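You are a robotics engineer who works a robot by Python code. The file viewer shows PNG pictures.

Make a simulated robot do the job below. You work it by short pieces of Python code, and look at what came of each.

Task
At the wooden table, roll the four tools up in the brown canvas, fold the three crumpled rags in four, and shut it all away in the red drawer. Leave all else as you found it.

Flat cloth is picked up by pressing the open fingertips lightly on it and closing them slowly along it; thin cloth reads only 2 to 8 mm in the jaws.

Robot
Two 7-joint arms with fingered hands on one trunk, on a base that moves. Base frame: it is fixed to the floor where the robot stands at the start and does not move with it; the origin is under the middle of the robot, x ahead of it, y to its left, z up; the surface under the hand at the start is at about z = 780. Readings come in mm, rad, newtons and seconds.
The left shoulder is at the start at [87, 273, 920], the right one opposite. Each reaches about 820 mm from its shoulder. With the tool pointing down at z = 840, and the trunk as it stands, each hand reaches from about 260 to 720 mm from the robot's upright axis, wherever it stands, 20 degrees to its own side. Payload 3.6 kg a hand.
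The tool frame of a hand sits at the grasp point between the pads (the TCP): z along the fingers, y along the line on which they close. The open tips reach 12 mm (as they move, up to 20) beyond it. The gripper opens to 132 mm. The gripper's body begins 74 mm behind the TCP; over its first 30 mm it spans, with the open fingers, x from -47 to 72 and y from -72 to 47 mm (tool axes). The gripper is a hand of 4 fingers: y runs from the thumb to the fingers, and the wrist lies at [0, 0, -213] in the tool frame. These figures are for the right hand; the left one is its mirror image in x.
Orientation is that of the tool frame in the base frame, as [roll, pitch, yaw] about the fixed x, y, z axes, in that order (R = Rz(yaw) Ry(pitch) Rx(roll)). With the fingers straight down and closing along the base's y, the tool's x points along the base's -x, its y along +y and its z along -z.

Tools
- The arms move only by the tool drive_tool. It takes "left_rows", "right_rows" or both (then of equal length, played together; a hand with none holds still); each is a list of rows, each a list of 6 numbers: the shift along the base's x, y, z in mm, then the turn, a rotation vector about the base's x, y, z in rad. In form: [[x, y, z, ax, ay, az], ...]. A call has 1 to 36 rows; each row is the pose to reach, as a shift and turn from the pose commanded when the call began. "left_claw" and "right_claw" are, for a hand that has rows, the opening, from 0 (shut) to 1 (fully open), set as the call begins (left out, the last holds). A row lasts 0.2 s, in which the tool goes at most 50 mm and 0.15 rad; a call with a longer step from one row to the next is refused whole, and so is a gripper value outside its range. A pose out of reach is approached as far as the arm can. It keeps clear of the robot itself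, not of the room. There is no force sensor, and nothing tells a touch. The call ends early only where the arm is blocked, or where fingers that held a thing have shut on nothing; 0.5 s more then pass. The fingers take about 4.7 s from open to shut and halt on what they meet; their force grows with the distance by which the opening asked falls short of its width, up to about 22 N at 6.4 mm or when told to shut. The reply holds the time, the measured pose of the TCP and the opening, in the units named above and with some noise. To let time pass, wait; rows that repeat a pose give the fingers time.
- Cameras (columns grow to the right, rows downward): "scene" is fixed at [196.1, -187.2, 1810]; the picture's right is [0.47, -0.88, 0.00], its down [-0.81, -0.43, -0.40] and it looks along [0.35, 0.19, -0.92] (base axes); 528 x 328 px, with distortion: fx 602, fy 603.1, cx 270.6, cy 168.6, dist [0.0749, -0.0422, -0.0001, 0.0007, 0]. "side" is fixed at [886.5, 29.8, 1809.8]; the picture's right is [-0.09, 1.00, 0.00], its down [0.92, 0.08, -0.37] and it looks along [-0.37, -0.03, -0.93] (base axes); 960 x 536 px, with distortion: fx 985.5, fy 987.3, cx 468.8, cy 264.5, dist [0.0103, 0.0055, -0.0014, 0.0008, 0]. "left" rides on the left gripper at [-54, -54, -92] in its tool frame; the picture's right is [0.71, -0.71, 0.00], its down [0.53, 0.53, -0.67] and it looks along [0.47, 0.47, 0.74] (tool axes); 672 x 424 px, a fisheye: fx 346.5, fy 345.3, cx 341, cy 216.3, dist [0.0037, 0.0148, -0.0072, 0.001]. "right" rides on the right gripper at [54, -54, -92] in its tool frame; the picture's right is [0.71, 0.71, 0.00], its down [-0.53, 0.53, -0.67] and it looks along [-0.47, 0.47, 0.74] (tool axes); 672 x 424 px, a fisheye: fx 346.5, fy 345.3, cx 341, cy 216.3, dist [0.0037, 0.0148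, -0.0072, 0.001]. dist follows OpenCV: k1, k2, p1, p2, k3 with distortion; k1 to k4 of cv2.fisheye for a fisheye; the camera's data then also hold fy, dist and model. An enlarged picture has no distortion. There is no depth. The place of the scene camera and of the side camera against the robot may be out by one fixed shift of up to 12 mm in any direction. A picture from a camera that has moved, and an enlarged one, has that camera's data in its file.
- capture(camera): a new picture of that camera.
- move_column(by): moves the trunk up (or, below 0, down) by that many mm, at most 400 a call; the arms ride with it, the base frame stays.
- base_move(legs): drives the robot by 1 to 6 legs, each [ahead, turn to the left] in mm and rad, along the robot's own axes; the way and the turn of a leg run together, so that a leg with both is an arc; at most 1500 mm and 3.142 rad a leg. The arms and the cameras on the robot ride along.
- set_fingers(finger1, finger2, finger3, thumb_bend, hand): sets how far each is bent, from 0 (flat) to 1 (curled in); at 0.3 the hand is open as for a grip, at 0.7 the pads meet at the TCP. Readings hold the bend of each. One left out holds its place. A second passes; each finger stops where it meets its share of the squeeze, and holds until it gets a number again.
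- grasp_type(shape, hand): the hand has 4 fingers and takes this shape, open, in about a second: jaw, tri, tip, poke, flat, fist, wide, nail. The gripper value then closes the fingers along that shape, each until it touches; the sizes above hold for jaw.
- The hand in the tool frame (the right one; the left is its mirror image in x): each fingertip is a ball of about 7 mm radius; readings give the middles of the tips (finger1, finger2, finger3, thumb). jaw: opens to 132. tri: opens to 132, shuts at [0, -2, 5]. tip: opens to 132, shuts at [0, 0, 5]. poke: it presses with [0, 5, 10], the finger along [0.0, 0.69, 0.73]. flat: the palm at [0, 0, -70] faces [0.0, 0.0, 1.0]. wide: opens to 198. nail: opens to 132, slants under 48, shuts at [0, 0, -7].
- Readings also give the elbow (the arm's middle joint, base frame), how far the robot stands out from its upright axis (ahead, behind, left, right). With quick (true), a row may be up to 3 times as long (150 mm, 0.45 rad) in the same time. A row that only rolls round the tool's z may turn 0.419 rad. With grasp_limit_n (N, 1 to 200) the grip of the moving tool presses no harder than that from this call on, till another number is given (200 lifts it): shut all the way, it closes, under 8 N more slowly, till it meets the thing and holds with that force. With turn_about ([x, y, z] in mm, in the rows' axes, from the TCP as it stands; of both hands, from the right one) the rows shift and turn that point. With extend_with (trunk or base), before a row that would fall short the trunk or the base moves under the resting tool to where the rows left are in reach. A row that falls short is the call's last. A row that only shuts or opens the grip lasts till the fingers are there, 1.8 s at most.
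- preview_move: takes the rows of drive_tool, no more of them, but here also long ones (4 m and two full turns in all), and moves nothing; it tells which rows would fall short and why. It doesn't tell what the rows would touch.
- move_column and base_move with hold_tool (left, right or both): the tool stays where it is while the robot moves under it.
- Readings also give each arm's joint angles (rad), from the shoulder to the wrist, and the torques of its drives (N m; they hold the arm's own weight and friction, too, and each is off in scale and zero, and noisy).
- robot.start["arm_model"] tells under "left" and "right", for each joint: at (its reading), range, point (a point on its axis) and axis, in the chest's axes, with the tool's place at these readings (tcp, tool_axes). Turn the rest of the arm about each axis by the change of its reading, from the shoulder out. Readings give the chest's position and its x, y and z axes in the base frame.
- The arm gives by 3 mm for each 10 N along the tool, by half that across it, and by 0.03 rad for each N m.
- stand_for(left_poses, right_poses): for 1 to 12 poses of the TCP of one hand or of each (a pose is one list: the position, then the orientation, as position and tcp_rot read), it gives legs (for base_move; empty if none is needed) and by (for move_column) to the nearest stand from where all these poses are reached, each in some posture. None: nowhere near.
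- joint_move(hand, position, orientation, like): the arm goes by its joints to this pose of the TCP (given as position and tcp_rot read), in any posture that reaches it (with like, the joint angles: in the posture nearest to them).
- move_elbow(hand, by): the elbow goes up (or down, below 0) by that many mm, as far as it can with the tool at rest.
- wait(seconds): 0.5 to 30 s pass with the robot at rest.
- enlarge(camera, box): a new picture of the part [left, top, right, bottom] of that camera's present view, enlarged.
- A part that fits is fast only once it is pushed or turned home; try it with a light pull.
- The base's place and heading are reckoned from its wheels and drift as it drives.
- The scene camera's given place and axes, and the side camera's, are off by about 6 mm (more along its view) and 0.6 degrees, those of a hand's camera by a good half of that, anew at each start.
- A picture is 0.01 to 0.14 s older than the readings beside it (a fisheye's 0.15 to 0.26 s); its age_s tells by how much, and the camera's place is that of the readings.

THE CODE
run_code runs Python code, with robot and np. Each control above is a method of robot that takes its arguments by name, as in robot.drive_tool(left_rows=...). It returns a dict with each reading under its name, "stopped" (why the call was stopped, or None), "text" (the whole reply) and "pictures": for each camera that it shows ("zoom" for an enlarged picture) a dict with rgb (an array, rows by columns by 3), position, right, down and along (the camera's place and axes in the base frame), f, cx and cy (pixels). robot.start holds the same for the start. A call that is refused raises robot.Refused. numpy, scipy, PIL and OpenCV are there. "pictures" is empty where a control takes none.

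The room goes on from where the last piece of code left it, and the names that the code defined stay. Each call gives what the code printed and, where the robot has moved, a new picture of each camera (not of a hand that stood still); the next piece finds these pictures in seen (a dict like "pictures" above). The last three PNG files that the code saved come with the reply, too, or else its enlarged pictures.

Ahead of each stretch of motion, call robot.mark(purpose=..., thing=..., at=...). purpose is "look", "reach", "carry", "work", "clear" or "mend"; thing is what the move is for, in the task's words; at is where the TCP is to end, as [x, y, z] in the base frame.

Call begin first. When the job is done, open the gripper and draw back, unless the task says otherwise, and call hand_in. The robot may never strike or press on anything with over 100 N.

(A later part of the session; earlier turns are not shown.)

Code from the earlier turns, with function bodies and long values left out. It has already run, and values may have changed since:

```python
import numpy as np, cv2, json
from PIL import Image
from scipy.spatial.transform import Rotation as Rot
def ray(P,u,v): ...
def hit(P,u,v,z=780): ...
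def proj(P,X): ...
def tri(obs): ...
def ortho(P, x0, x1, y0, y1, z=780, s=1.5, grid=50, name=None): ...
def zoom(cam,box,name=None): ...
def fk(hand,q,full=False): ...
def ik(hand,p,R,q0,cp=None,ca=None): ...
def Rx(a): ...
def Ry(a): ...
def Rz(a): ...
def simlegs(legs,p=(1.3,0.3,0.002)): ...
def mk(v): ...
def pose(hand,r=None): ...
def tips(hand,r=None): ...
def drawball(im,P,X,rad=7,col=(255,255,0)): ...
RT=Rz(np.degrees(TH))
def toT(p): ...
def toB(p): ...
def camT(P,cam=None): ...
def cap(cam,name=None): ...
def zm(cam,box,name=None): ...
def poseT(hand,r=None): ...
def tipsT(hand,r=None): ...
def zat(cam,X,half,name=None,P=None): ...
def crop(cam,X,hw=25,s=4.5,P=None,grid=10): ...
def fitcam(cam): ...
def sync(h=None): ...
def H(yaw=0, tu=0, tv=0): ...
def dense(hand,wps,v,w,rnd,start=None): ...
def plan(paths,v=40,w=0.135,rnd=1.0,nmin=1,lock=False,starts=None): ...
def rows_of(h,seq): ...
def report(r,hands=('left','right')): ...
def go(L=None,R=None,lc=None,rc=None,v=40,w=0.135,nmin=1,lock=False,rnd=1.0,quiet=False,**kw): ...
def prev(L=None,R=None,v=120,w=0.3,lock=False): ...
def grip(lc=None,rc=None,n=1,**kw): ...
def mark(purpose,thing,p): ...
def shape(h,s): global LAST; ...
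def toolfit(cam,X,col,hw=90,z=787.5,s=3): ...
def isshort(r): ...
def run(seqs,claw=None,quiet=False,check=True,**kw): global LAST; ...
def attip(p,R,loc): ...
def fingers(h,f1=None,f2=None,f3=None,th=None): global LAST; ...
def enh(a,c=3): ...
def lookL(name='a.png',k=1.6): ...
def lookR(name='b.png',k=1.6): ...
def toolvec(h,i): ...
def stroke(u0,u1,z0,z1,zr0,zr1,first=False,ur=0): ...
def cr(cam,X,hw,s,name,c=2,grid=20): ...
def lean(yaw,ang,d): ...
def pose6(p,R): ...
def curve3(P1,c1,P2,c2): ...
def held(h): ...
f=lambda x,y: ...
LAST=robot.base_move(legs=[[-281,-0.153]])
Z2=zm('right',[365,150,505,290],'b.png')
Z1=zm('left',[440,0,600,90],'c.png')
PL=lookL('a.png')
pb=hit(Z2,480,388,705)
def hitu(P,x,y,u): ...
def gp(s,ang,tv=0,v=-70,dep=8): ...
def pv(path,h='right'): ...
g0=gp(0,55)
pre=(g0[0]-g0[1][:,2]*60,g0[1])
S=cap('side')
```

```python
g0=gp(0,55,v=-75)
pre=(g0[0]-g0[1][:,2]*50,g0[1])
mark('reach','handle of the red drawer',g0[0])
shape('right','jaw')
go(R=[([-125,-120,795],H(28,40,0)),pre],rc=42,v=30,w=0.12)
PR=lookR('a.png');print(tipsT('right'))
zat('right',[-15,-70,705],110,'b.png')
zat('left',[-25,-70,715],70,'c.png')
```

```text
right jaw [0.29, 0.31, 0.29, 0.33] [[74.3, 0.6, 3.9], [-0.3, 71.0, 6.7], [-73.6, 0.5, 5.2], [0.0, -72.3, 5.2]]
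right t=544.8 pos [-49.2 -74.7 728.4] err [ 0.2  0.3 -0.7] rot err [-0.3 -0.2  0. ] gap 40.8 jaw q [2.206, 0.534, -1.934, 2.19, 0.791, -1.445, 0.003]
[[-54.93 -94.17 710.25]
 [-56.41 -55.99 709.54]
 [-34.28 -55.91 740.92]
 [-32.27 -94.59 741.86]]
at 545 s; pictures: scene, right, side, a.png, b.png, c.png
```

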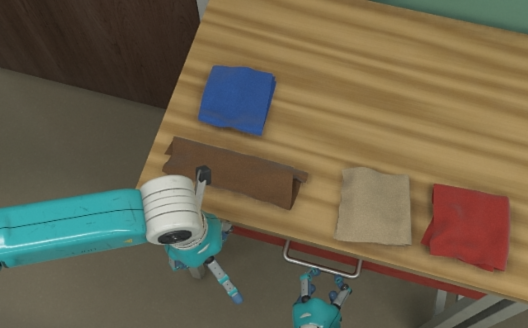

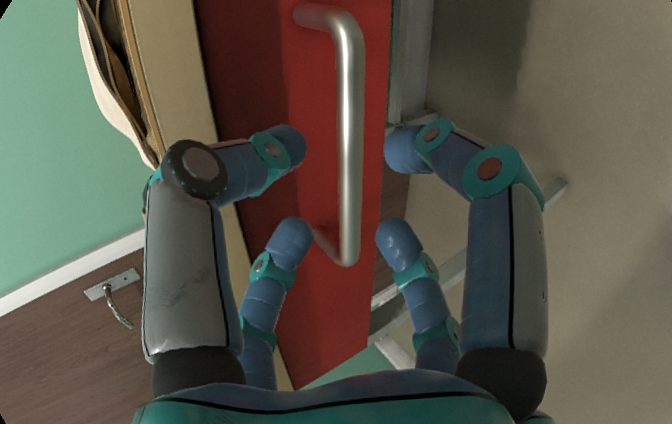

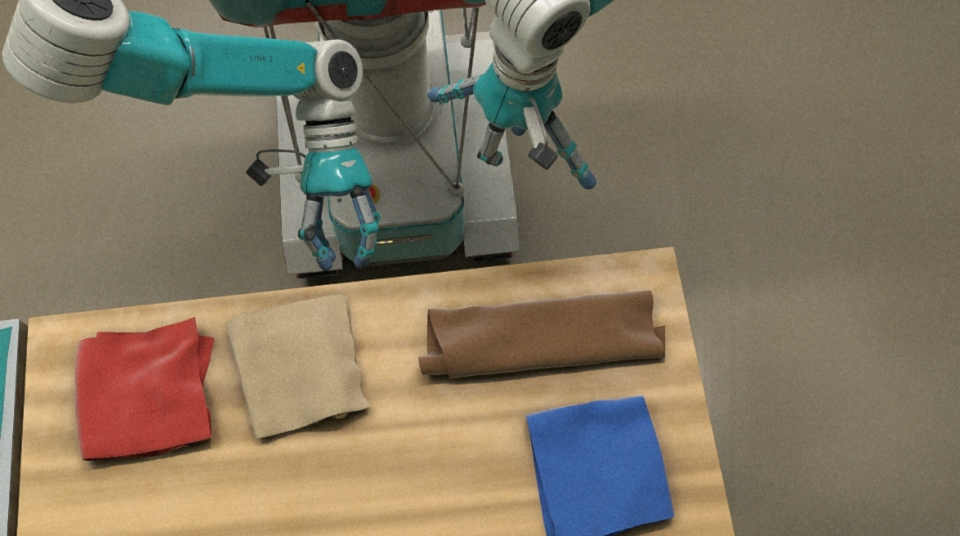

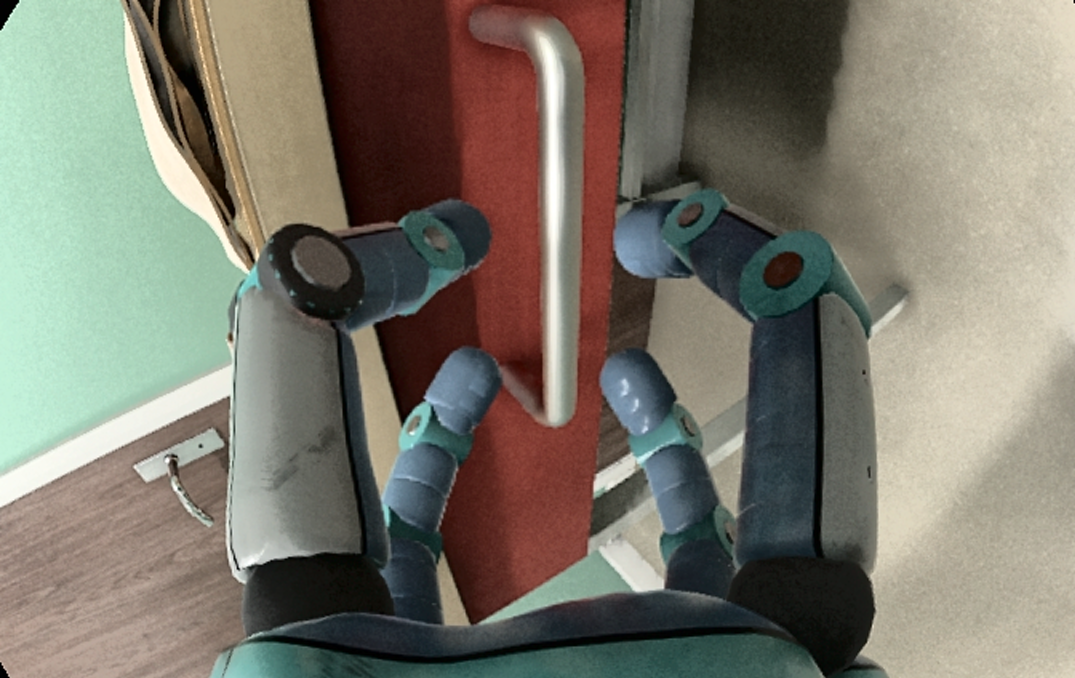

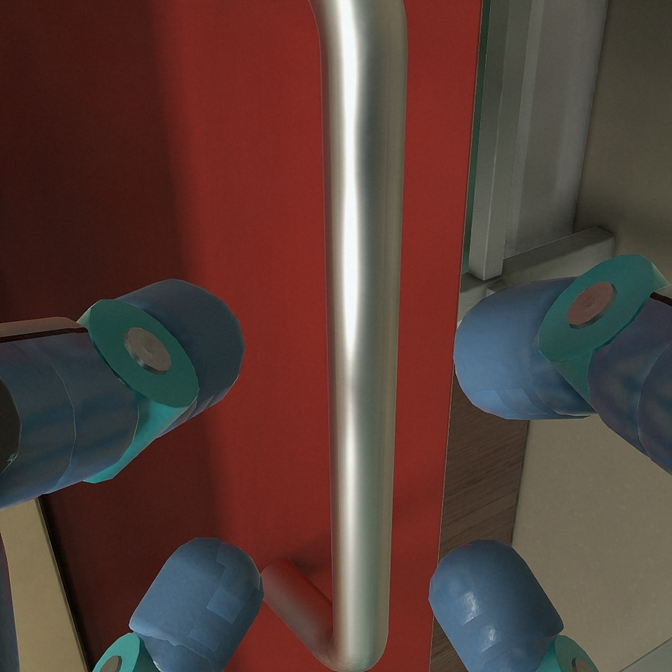

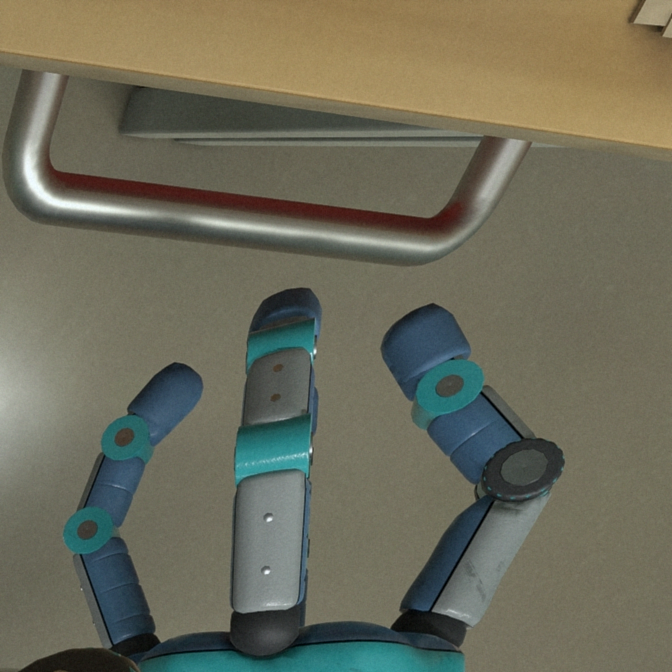

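```python
print(proj(PR,np.array([[-15,-120,705],[-15,-75,705],[-15,0,705],[19.6,10.4,705],[19.6,-133,705]]))*1.6)
print('corner L',tri([(PR,556/1.6,415/1.6),(Z1,100,267),(Z2,528,301)]))
print('corner R',tri([(PR,552/1.6,42/1.6),(Z1,490,305),(Z2,100,238)]))
print('post L',tri([(PR,505/1.6,375/1.6),(Z2,480,385)]))
for px in [(562,120),(562,250),(560,380)]:
    o,d=ray(PR,px[0]/1.6,px[1]/1.6); print(o+d*(-15-o[0])/d[0])
print(hitu(PR,485/1.6,22/1.6,19.6))
```

```text
[[546.86  71.08]
 [545.93 229.81]
 [544.89 410.45]
 [497.34 375.7 ]
 [475.91   7.07]]
corner L (array([-15.94,   3.26, 703.11]), [2.0, 0.9, 1.8])
corner R (array([ -11.49, -126.08,  702.44]), [1.2, 0.2, 1.3])
post L (array([ 22.95,  15.3 , 699.61]), [0.4, 0.4])
[ -15.   -106.31  700.22]
[-15.   -66.33 699.24]
[-15.   -12.17 698.54]
[  19.6  -128.23  702.27]
at 545 s; pictures: none, as the robot has not moved
```

```python
def gp(s,ang,tv=0,v=-75,dep=8):
    R=H(45,ang,tv); return attip([-14.5-s,v,701.7],R,[0,0,-dep])
g0=gp(0,55)
go(R=[(g0[0]-g0[1][:,2]*25,g0[1]),g0],v=14)
grip(rc=0,grasp_limit_n=200)
print(tipsT('right'),LAST['right_bend'],LAST['right_joint torques'])
PR=lookR('a.png')
zat('left',[-25,-70,715],70,'c.png')
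```

```text
right t=546.0 pos [ -7.3 -75.5 696.3] err [ 0.6 -0.5 -0.8] rot err [-0.2 -0.1 -0.1] gap 40.8 jaw q [2.121, 0.518, -1.988, 2.04, 0.703, -1.349, -0.051]
right t=548.3 pos [ -4.2 -76.  694.9] err [ 3.7 -1.  -2.2] rot err [-0.3 -0.2 -0.2] gap 4.8 jaw q [2.119, 0.518, -1.991, 2.032, 0.7, -1.344, -0.052]
[[ -4.3  -80.17 689.61]
 [ -4.06 -72.04 689.17]
 [  0.62 -73.58 695.04]
 [  1.36 -81.42 696.88]] [0.71, 0.71, 0.72, 0.68] [14.49, 4.01, 4.46, 1.13, -0.24, -0.18, 0.15]
at 548 s; pictures: scene, right, side, a.png, c.png
```

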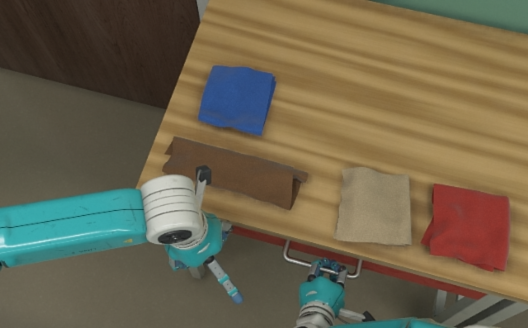

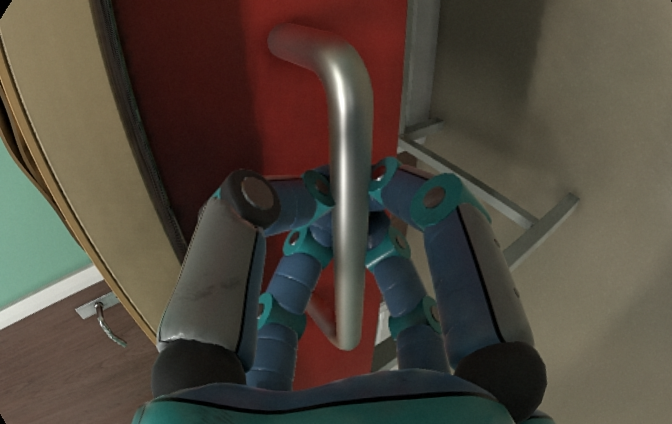

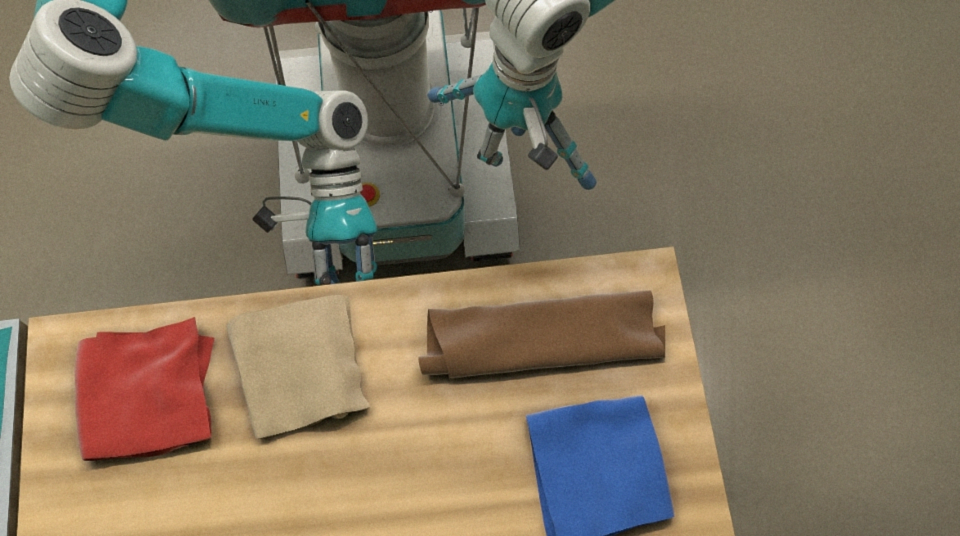

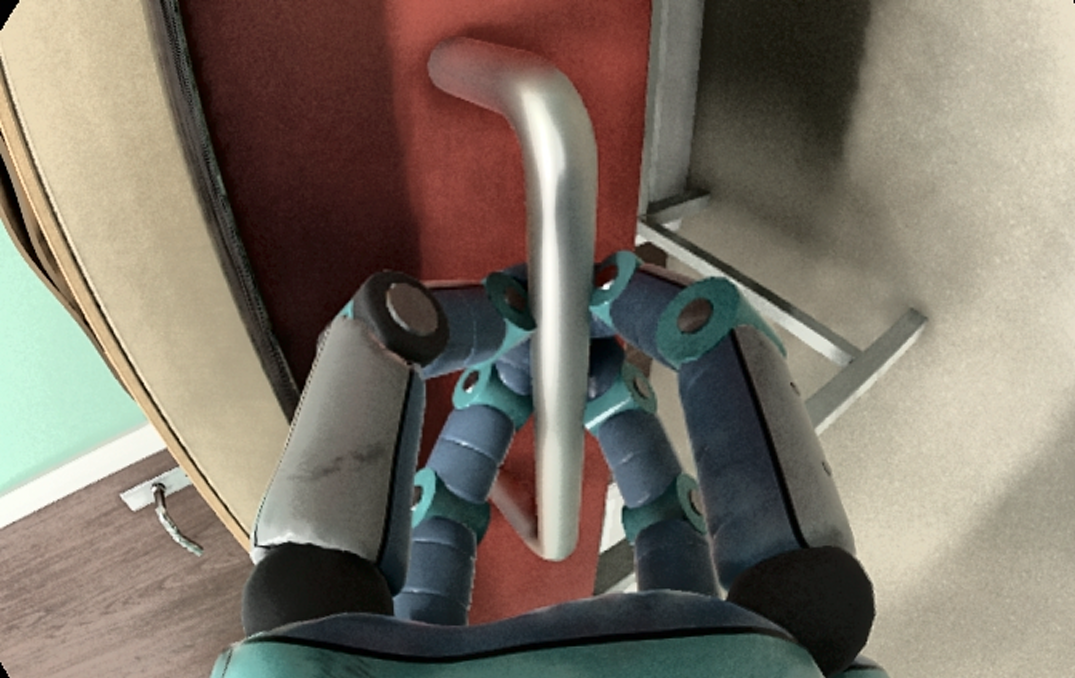

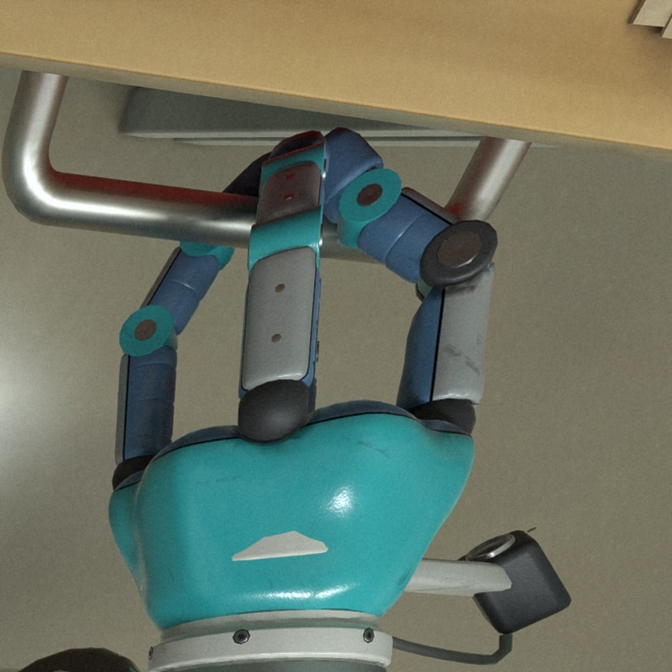

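```python
def gp(s,ang,tv=0,v=-75.5,dep=12):
    R=H(45,ang,tv); return attip([-14.5-s,v,701.7],R,[0,0,-dep])
print(gp(0,55)[0])
mark('work','red drawer',gp(235,24)[0])
p1=gp(25,55);p2=gp(70,52);p3=gp(140,42)
go(R=[(p1[0],p1[1],7),(p2[0],p2[1],12),(p3[0],p3[1],14)],v=14)
print(tipsT('right'),LAST['right_bend'],LAST['right_joint torques'])
PL=lookL('a.png');PR=lookR('b.png')
```

```text
[ -4.67 -75.5  694.82]
right t=551.3 pos [-138.1  -76.7  693.2] err [ 8.4 -1.2  0.4] rot err [-0.1 -0.7 -0.1] gap 5.2 jaw q [2.157, 0.478, -1.838, 2.344, 0.962, -1.489, 0.106]
[[-137.73  -80.57  688.93]
 [-139.16  -72.65  687.58]
 [-133.32  -74.21  692.3 ]
 [-132.21  -82.06  693.9 ]] [0.71, 0.71, 0.72, 0.68] [9.11, -0.31, 4.66, 4.64, 1.02, 2.03, 0.18]
at 551 s; pictures: scene, right, side, a.png, b.png
```

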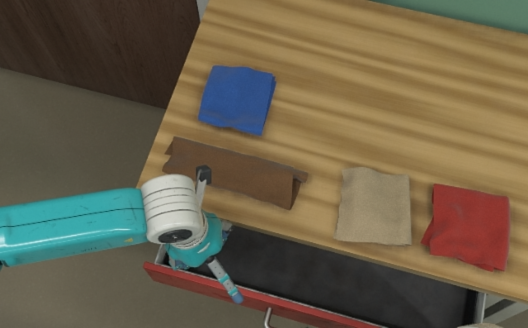

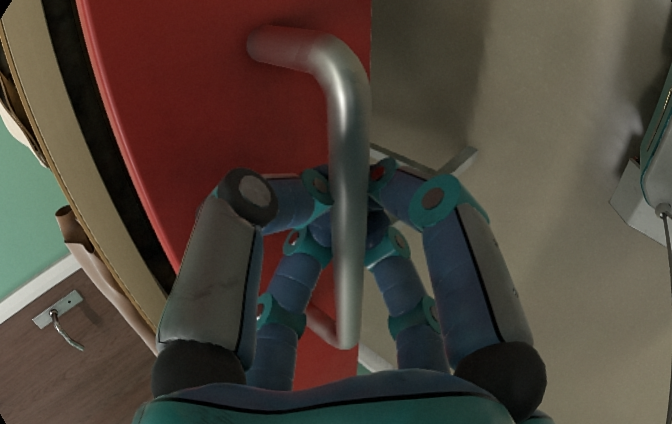

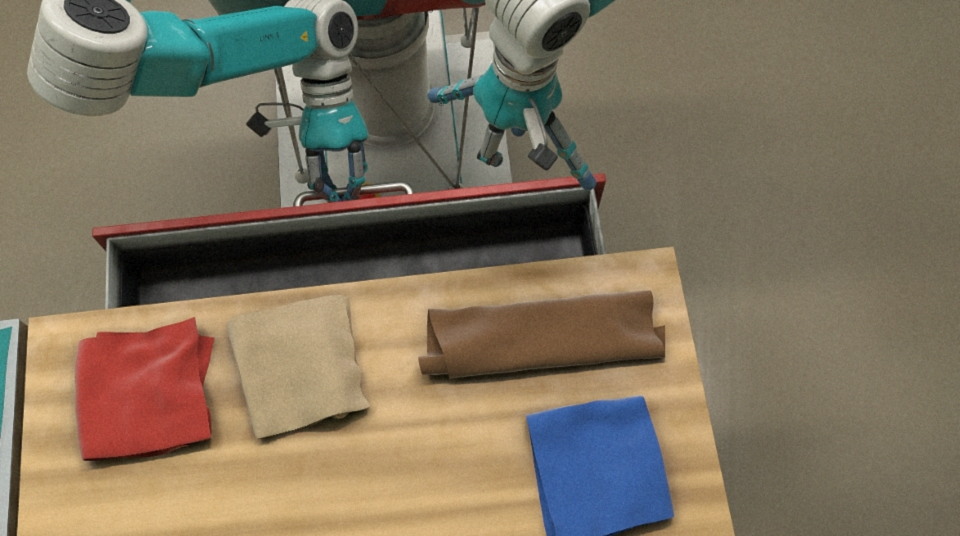

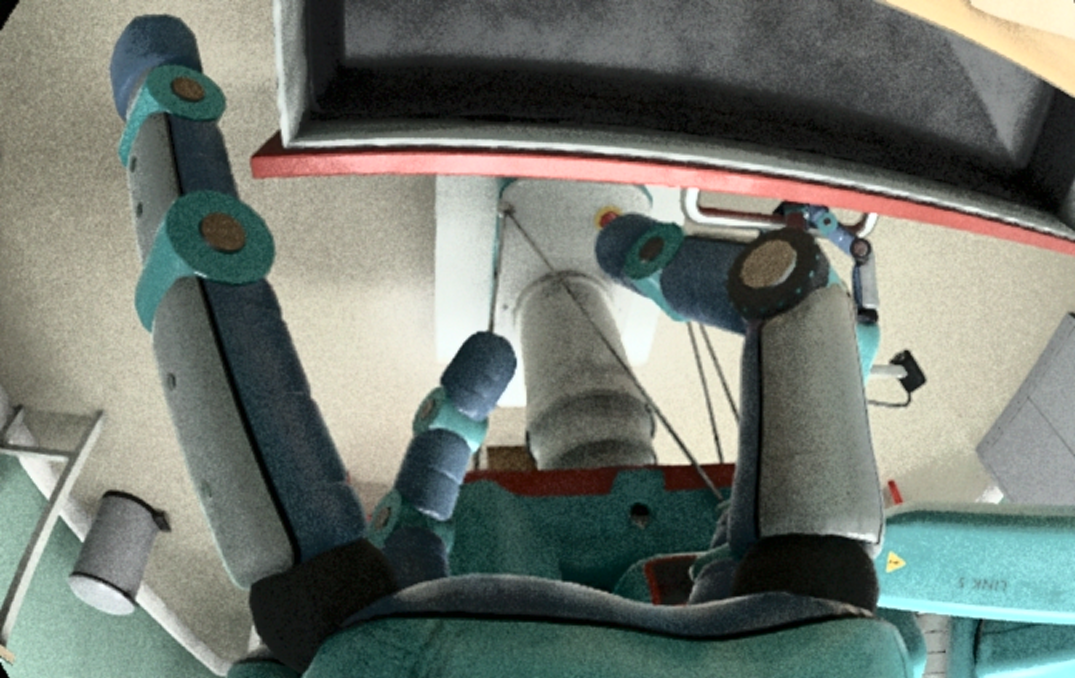

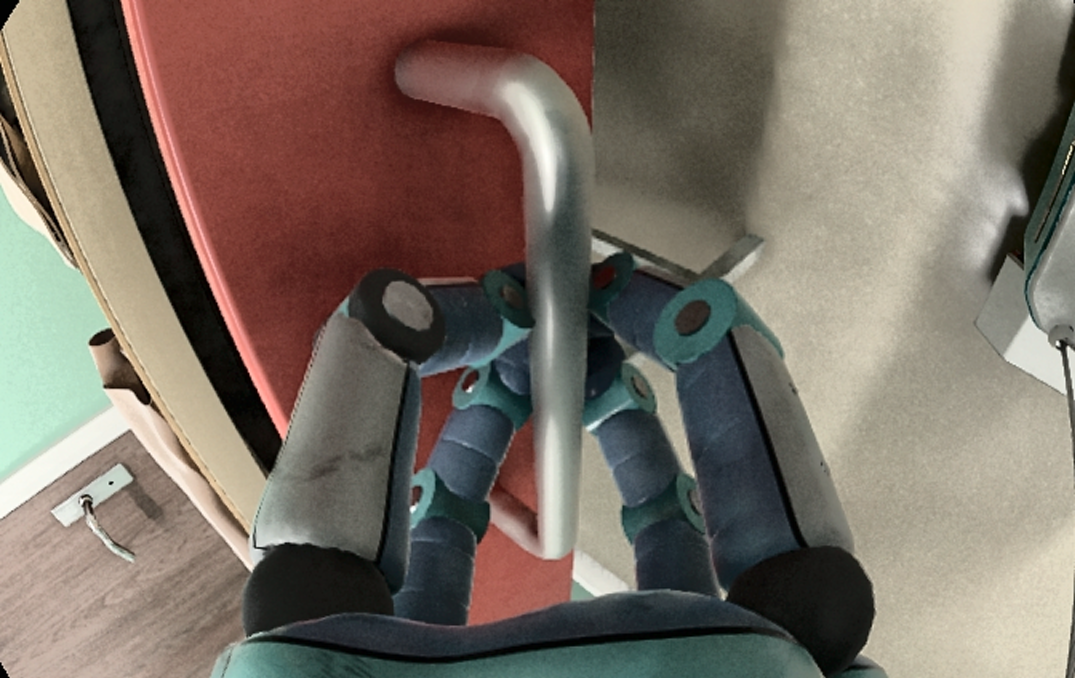

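```python
S=cap('side');C=cap('scene')
Za=zm('side',[500,150,640,280],'a.png');Zb=zm('side',[70,200,210,330],'b.png')
Zc=zm('left',[130,0,330,140],'c.png')
def posB(p,R):
    return [float(x) for x in toB(p)]+[float(x) for x in Rot.from_matrix(RT@R).as_euler('xyz')]
for s in (250,270,290,310):
    r=robot.stand_for(right_poses=[posB(*gp(s,24))]); print(s,{k:r[k] for k in r if k in('legs','by')})
blue=(np.array([172,167,786.]),H(90,20,0))
red=(np.array([100,-352,786.]),H(0,0,0))
for s in (250,270,290,310):
    r=robot.stand_for(right_poses=[posB(*gp(s,24)),posB(*red)],left_poses=[posB(*blue)]); print(s,{k:r[k] for k in r if k in('legs','by')})
```

```text
250 {'legs': [], 'by': 100.0}
270 {'legs': [[-75.0, 0.0]], 'by': 0.0}
290 {'legs': [[-75.0, 0.0]], 'by': 0.0}
310 {'legs': [[-75.0, 0.0]], 'by': 0.0}
250 {'legs': [[0.0, 0.321], [237.2, 0.0], [0.0, -0.321]], 'by': 300.0}
270 {'legs': [[0.0, 0.321], [237.2, 0.0], [0.0, -0.321]], 'by': 300.0}
290 {'legs': [[0.0, 0.321], [237.2, 0.0], [0.0, -0.321]], 'by': 300.0}
310 {'legs': [[0.0, 0.321], [237.2, 0.0], [0.0, -0.321]], 'by': 300.0}
at 551 s; pictures: scene, side, a.png, b.png, c.png
```

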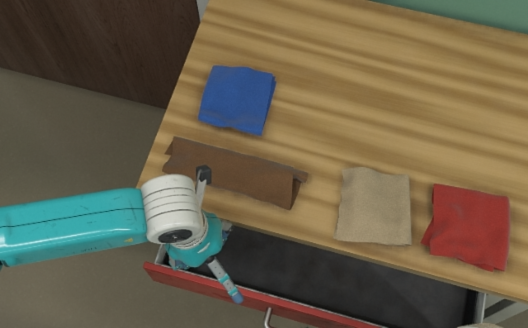

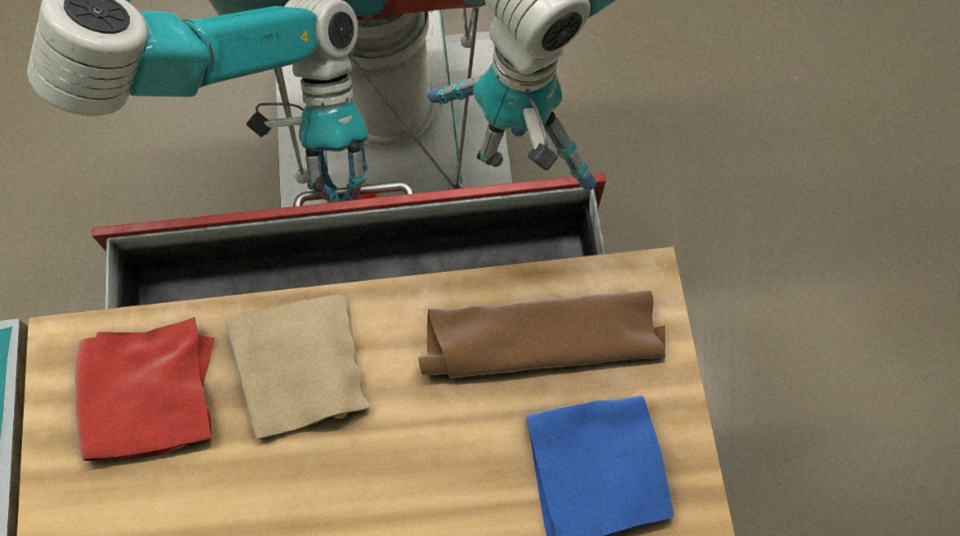

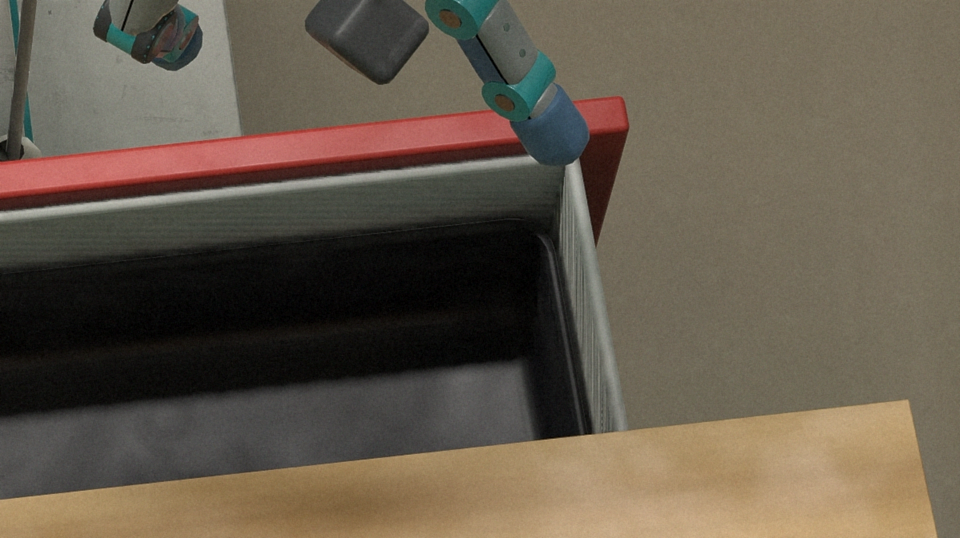

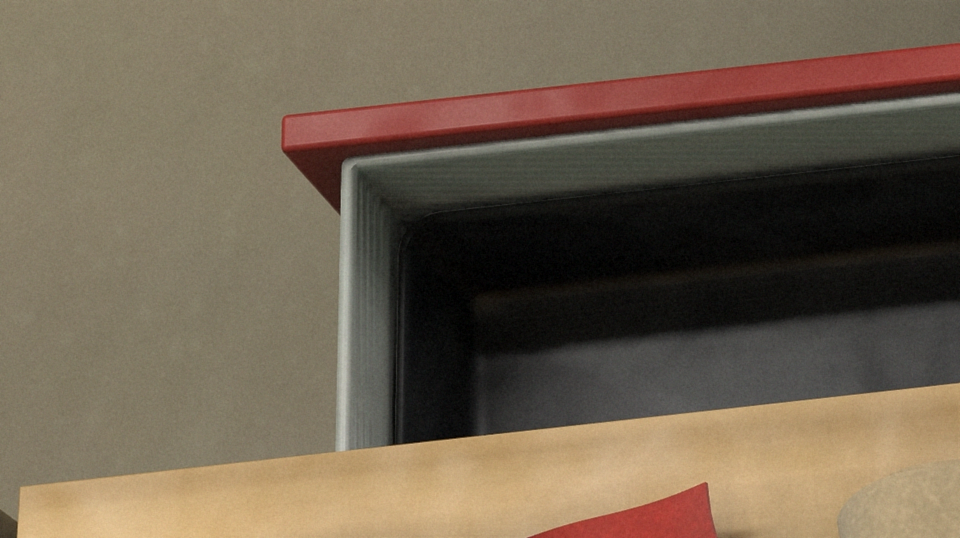

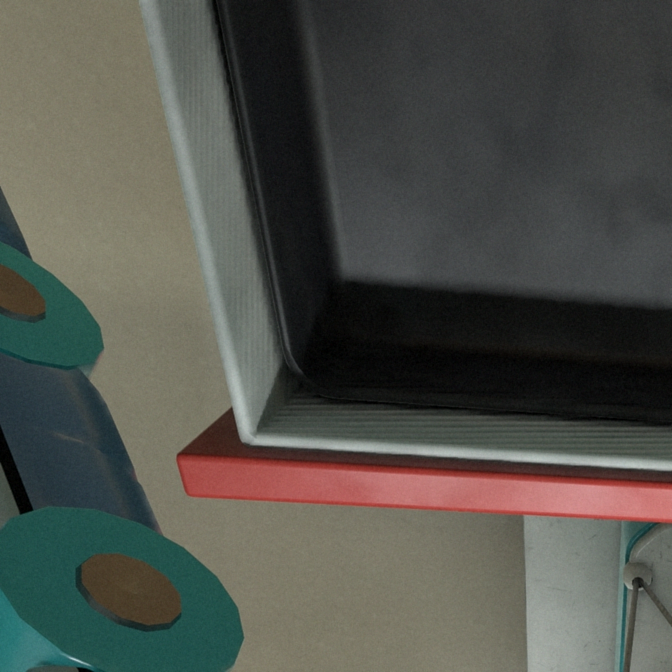

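```python
print('front outer top L',tri([(Za,624,99),(Zc,188,494)]))
print('front inner top L',tri([(Za,628,130),(Zc,179,455)]))
print('liner rim L',tri([(Za,541,227),(Zc,296,385)]))
print('shadow corner floor',tri([(Za,520,359),(Zc,342,279)]))
print('wall top L',hit(Zc,250,440,735),hit(Zc,148,10,735), hit(Za,573,165,735),hit(Za,620,425,735))
zf=tri([(Za,520,359),(Zc,342,279)])[0][2]
print('floor corner L',hit(Za,515,305,zf),'R',hit(Zb,476,298,zf))
print('R front corners',hit(Zb,284,117,745),hit(Zb,284,150,745),'wall R',hit(Zb,348,165,735),hit(Zb,342,445,735))
print('table corner L',hit(Za,908,401,778),'R',hit(Zb,21,487,778))
def g(im,gam=0.5):return (255*(im/255.)**gam).astype(np.uint8)
Image.fromarray(g(Za['rgb'])).save('a.png');Image.fromarray(g(Zc['rgb'])).save('b.png')
Ze=zm('scene',[130,190,528,328]);Image.fromarray(cv2.resize(g(Ze['rgb'],0.6),None,fx=2,fy=2)).save('c.png')
```

```text
front outer top L (array([-109.03,  240.42,  742.57]), [2.6, 2.6])
front inner top L (array([-99.05, 240.2 , 742.08]), [2.4, 2.4])
liner rim L (array([-91.53, 219.77, 696.06]), [2.6, 2.6])
shadow corner floor (array([-70.96, 215.16, 642.77]), [1.5, 1.5])
wall top L [-98.19 225.49 735.  ] [-10.8  228.02 735.  ] [-90.79 222.66 735.  ] [ -9.23 222.88 735.  ]
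floor corner L [-88.6  214.93 642.77] R [ -85.73 -343.28  642.77]
R front corners [-103.33 -365.41  745.  ] [ -93.13 -365.14  745.  ] wall R [ -91.16 -350.69  735.  ] [  -6.88 -350.57  735.  ]
table corner L [  9.52 293.04 778.  ] R [  12.04 -419.27  778.  ]
at 551 s; pictures: a.png, b.png, c.png
```

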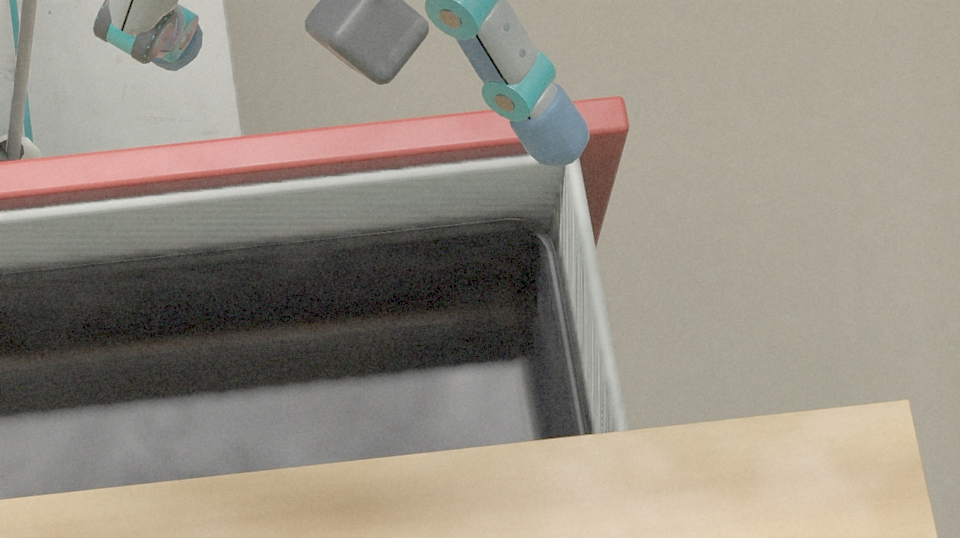

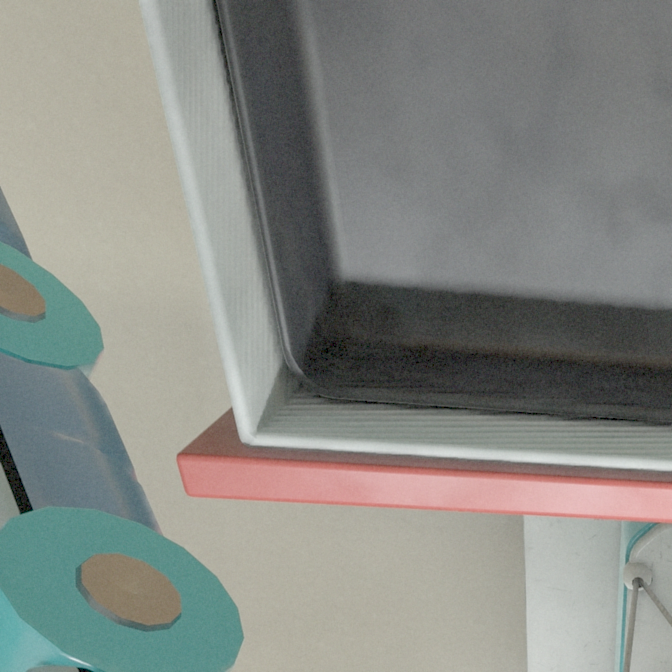

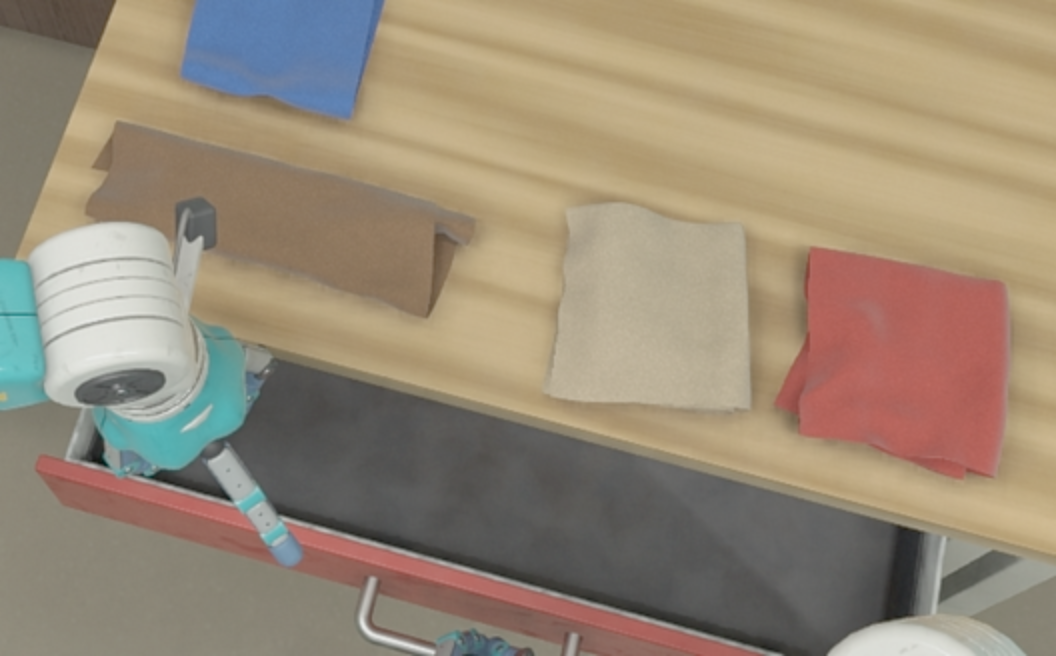

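```python
def pv(path,h='right'):
    s=plan({h:path},120,0.3,0,1,False)
    r=robot.preview_move(**{h+'_rows':rows_of(h,s[h])})
    return [l[:230] for l in r['text'].split('\n') if l and not l.startswith(('left_','right_','time','trunk','robot x','stands','chest')) and 'fingertips' not in l]
for a in (12,16,20,25):
    print('blue',a,pv([([50,150,860],H(90,15,0)),([174,167,788],H(90,a,0))],'left'))
for a in (0,6):
    print('red',a,pv([([-150,-200,830],H(20,10,0)),([0,-330,850],H(0,5,0)),([100,-355,786],H(0,a,10))]))
for s,ang in [(235,24),(240,22),(245,20),(250,20)]:
    print(s,ang,pv([gp(s,ang)]))
for u,v,a in [(-295,-150,0),(-295,-150,6),(-295,-190,0),(-295,-100,5),(-310,-150,0)]:
    print(u,v,a,pv([([-200,v,800],H(45,0,0)),([u,v,790],H(45,a,0)),([u,v,728],H(45,a,0))]))
```

```text
blue 12 ['every row is in reach']
blue 16 ['every row is in reach']
blue 20 ['every row is in reach']
blue 25 ['every row is in reach']
red 0 ['every row is in reach']
red 6 ['every row is in reach']
235 24 ['every row is in reach']
240 22 ['every row is in reach']
245 20 ['every row is in reach']
250 20 ['every row is in reach']
-295 -150 0 ['right hand would fall short: row 4 (row 4: joint 4 at its end (1 is at the shoulder); short by 40.0 mm and 0.0 rad; the last pose is in reach with the trunk moved by 100.0 mm; with extend_with the robot looks for a place from whic']
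-295 -150 6 ['right hand would fall short: row 4 (row 4: joint 4, 6 at its end (1 is at the shoulder); short by 48.0 mm and 0.035 rad; the last pose is in reach with the trunk moved by 150.0 mm; with extend_with the robot looks for a place from']
-295 -190 0 ['right hand would fall short: row 4 (row 4: joint 4 at its end (1 is at the shoulder); short by 70.0 mm and 0.0 rad; the last pose is in reach with the trunk moved by 150.0 mm; with extend_with the robot looks for a place from whic']
-295 -100 5 ['every row is in reach']
-310 -150 0 ['right hand would fall short: row 4 (row 4: joint 4, 6 at its end (1 is at the shoulder); short by 45.0 mm and 0.0 rad; the last pose is in reach with the trunk moved by 100.0 mm; with extend_with the robot looks for a place from w']
at 551 s; pictures: scene, side
```

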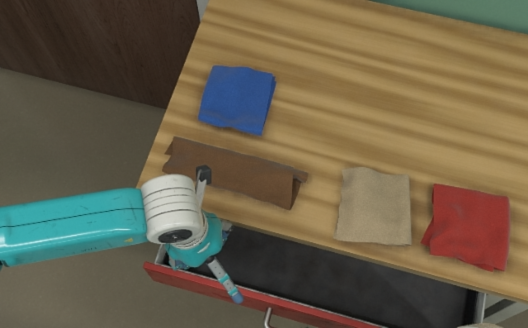

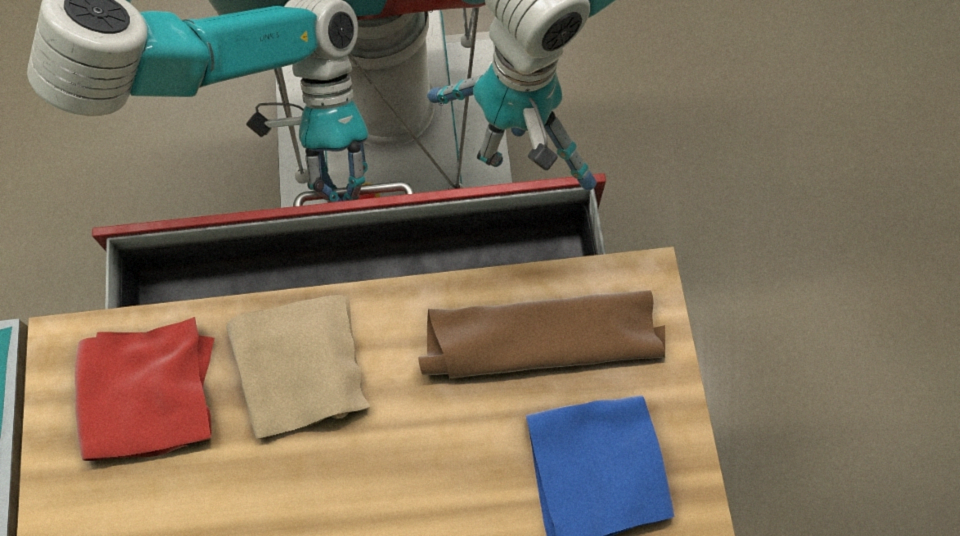

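```python
for d in (30,40,50,60,70):
    print('d',d)
    for a in (16,22,28):
        print('  blue',a,pv([([50,150,860],H(90,15,0)),([176+d,167,788],H(90,a,0))],'left')[0][:110])
    for a in (0,6):
        print('  red',a,pv([([-150,-200,830],H(20,10,0)),([0,-330,850],H(0,5,0)),([100+d,-355,786],H(0,a,10))])[0][:110])
        print('  beige',a,pv([([-150,-200,830],H(20,10,0)),([0,-200,850],H(0,5,0)),([100+d,-185,786],H(0,a,10))])[0][:110])
    print('  roll',pv([([50,150,860],H(45,0,0)),([92+d,140,791],H(45,0,0))],'left')[0][:110])
```

```text
d 30
  blue 16 left hand would fall short: row 4 (row 4: the arm is stretched; short by 15.0 mm and 0.0 rad; no clear posture
  blue 22 every row is in reach
  blue 28 every row is in reach
  red 0 every row is in reach
  beige 0 every row is in reach
  red 6 every row is in reach
  beige 6 every row is in reach
  roll every row is in reach
d 40
  blue 16 left hand would fall short: row 4 (row 4: the arm is stretched; short by 27.0 mm and 0.0 rad; no clear posture
  blue 22 every row is in reach
  blue 28 every row is in reach
  red 0 right hand would fall short: row 6 (row 6: the arm is stretched; short by 5.0 mm and 0.0 rad; the last pose is
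  beige 0 every row is in reach
  red 6 every row is in reach
  beige 6 every row is in reach
  roll left hand would fall short: row 3 (row 3: the arm is stretched; short by 4.0 mm and 0.0 rad; the last pose is 
d 50
  blue 16 left hand would fall short: row 4 (row 4: the arm is stretched; short by 39.0 mm and 0.0 rad; no clear posture
  blue 22 left hand would fall short: row 4 (row 4: the arm is stretched; short by 13.0 mm and 0.0 rad; no clear posture
  blue 28 every row is in reach
  red 0 right hand would fall short: row 6 (row 6: the arm is stretched; short by 13.0 mm and 0.017 rad; no clear post
  beige 0 right hand would fall short: row 5 (row 5: the arm is stretched; short by 12.0 mm and 0.017 rad; no clear post
  red 6 every row is in reach
  beige 6 every row is in reach
  roll left hand would fall short: row 3 (row 3: the arm is stretched; short by 17.0 mm and 0.0 rad; no clear posture
d 60
  blue 16 left hand would fall short: row 4 (row 4: the arm is stretched; short by 50.0 mm and 0.0 rad; no clear posture
  blue 22 left hand would fall short: row 4 (row 4: the arm is stretched; short by 27.0 mm and 0.017 rad; no clear postu
  blue 28 every row is in reach
  red 0 right hand would fall short: row 6 (row 6: the arm is stretched; short by 23.0 mm and 0.017 rad; no clear post
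  beige 0 right hand would fall short: row 6 (row 6: the arm is stretched; short by 22.0 mm and 0.017 rad; no clear post
  red 6 every row is in reach
  beige 6 every row is in reach
  roll left hand would fall short: row 3 (row 3: the arm is stretched; short by 30.0 mm and 0.0 rad; no clear posture
d 70
  blue 16 left hand would fall short: row 5 (row 5: the arm is stretched; short by 61.0 mm and 0.0 rad; no clear posture
  blue 22 left hand would fall short: row 5 (row 5: the arm is stretched; short by 40.0 mm and 0.017 rad; no clear postu
  blue 28 left hand would fall short: row 5 (row 5: the arm is stretched; short by 13.0 mm and 0.017 rad; the last pose 
  red 0 right hand would fall short: row 6 (row 6: the arm is stretched; short by 33.0 mm and 0.035 rad; no clear post
  beige 0 right hand would fall short: row 6 (row 6: the arm is stretched; short by 32.0 mm and 0.035 rad; no clear post
  red 6 right hand would fall short: row 6 (row 6: the arm is stretched; short by 12.0 mm and 0.017 rad; no clear post
  beige 6 right hand would fall short: row 6 (row 6: the arm is stretched; short by 10.0 mm and 0.017 rad; the last pose
  roll left hand would fall short: row 3 (row 3: the arm is stretched; short by 42.0 mm and 0.0 rad; no clear posture
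at 551 s; pictures: scene, side
```

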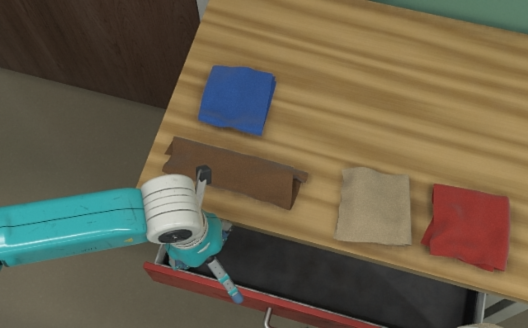

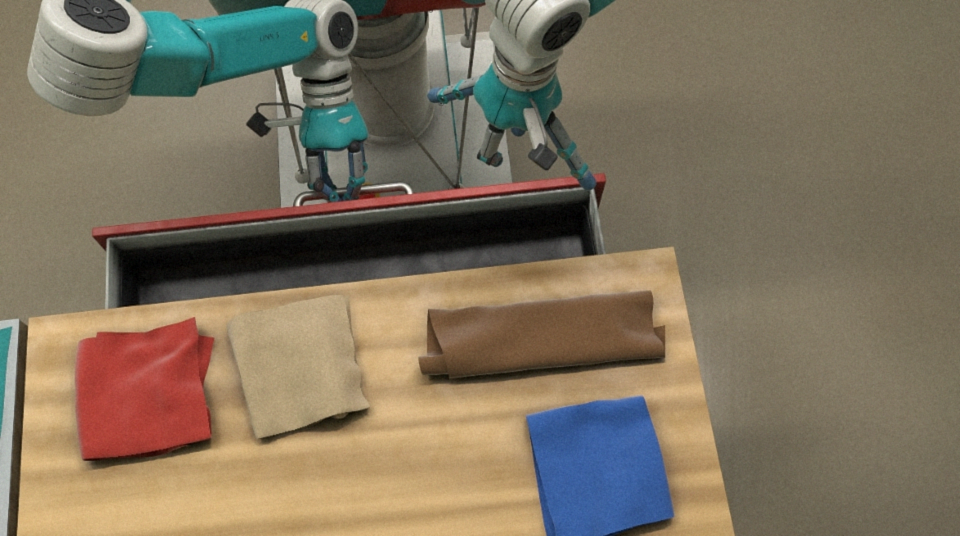

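```python
p=gp(222,29)
go(R=[(p[0],p[1],10)],v=10)
print(LAST['right_joint torques'])
PR=cap('right');Image.fromarray(cv2.resize(g(PR['rgb'],0.6),None,fx=1.6,fy=1.6)).save('a.png')
Zr=zm('right',[20,20,280,330]);Image.fromarray(g(Zr['rgb'],0.5)).save('b.png');print(PR['position'])
```

```text
right t=553.5 pos [-223.3  -76.5  691.4] err [ 7.4 -1.   0.2] rot err [-0.1 -0.4 -0.1] gap 5.2 jaw q [2.143, 0.449, -1.674, 2.457, 1.206, -1.473, 0.169]
[8.44, 0.63, 4.52, 4.03, 1.06, 2.64, 0.21]
[-268.79 -153.57  772.4 ]
at 554 s; pictures: scene, right, side, a.png, b.png
```

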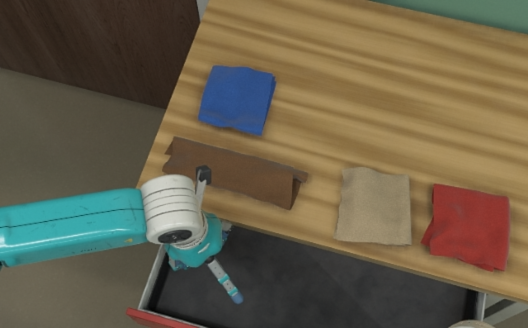

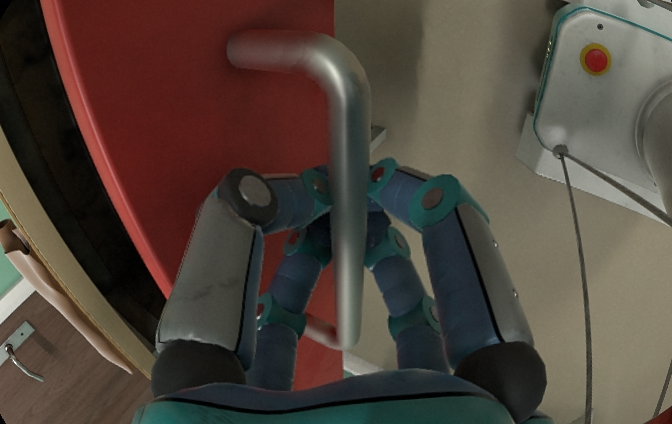

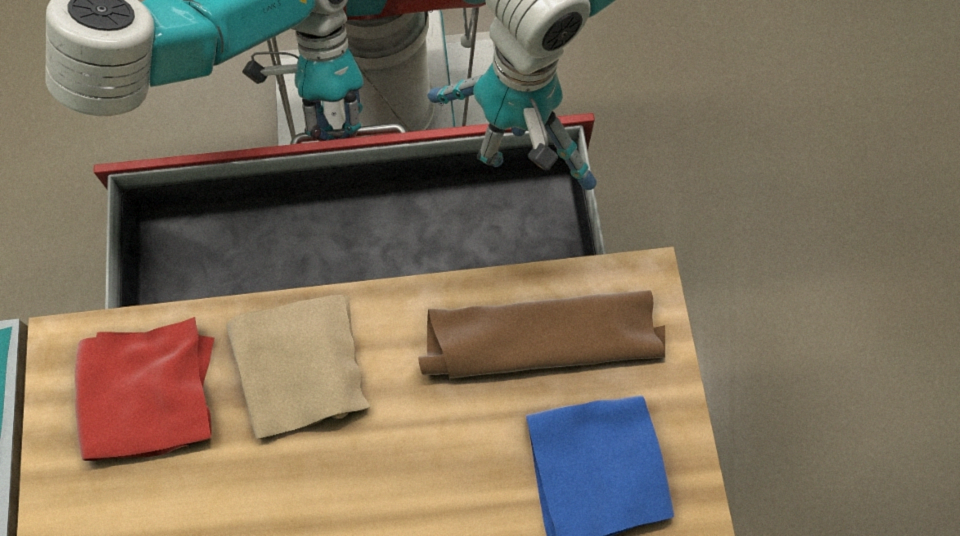

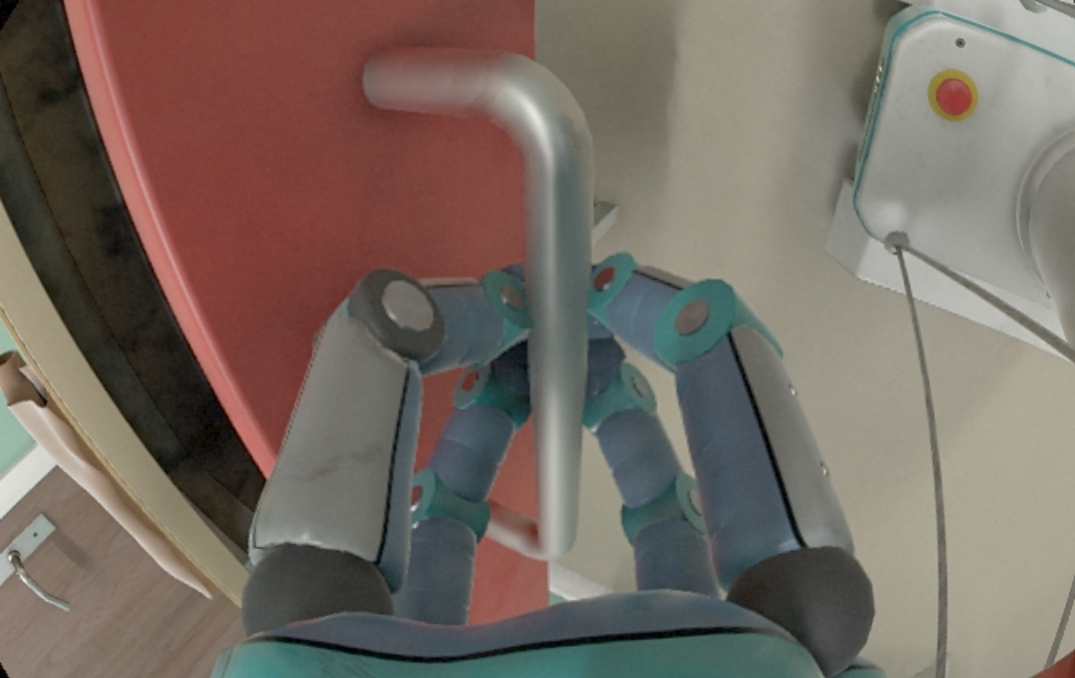

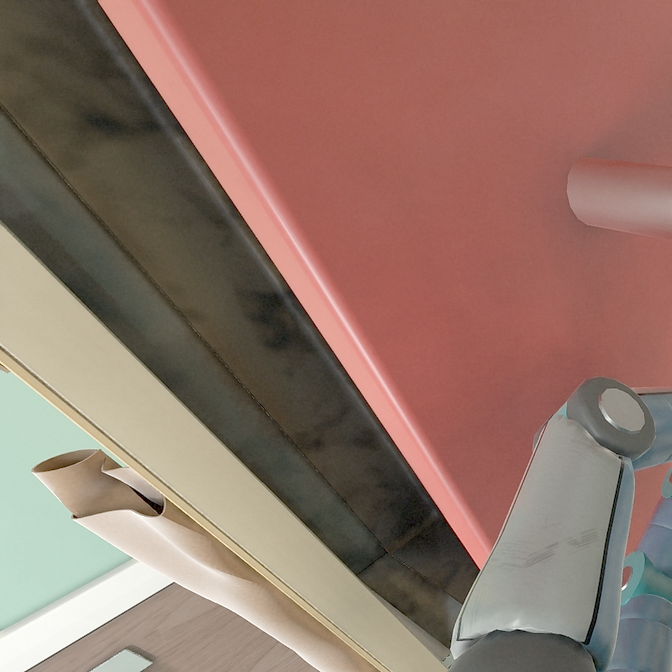

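```python
def hitv(P,x,y,v):
    o,d=ray(P,x,y);return o+d*(v-o[1])/d[1]
print(hitv(Zr,388,552,220),hitv(Zr,437,517,215),hitv(Zr,360,574,222))
for px in [(5,108),(200,335),(388,552)]:print('rim',hit(Zr,*px,696))
for px in [(100,55),(280,275),(425,510)]:print('floor',hit(Zr,*px,645))
```

```text
[153.28 220.   709.24] [145.86 215.   660.62] [154.31 222.   736.  ]
rim [ 248.17 -120.35  696.  ]
rim [248.62  21.24 696.  ]
rim [241.77 298.32 696.  ]
floor [ 241.27 -141.88  645.  ]
floor [189.36 -19.16 645.  ]
floor [226.72 267.45 645.  ]
at 554 s; pictures: none, as the robot has not moved
```

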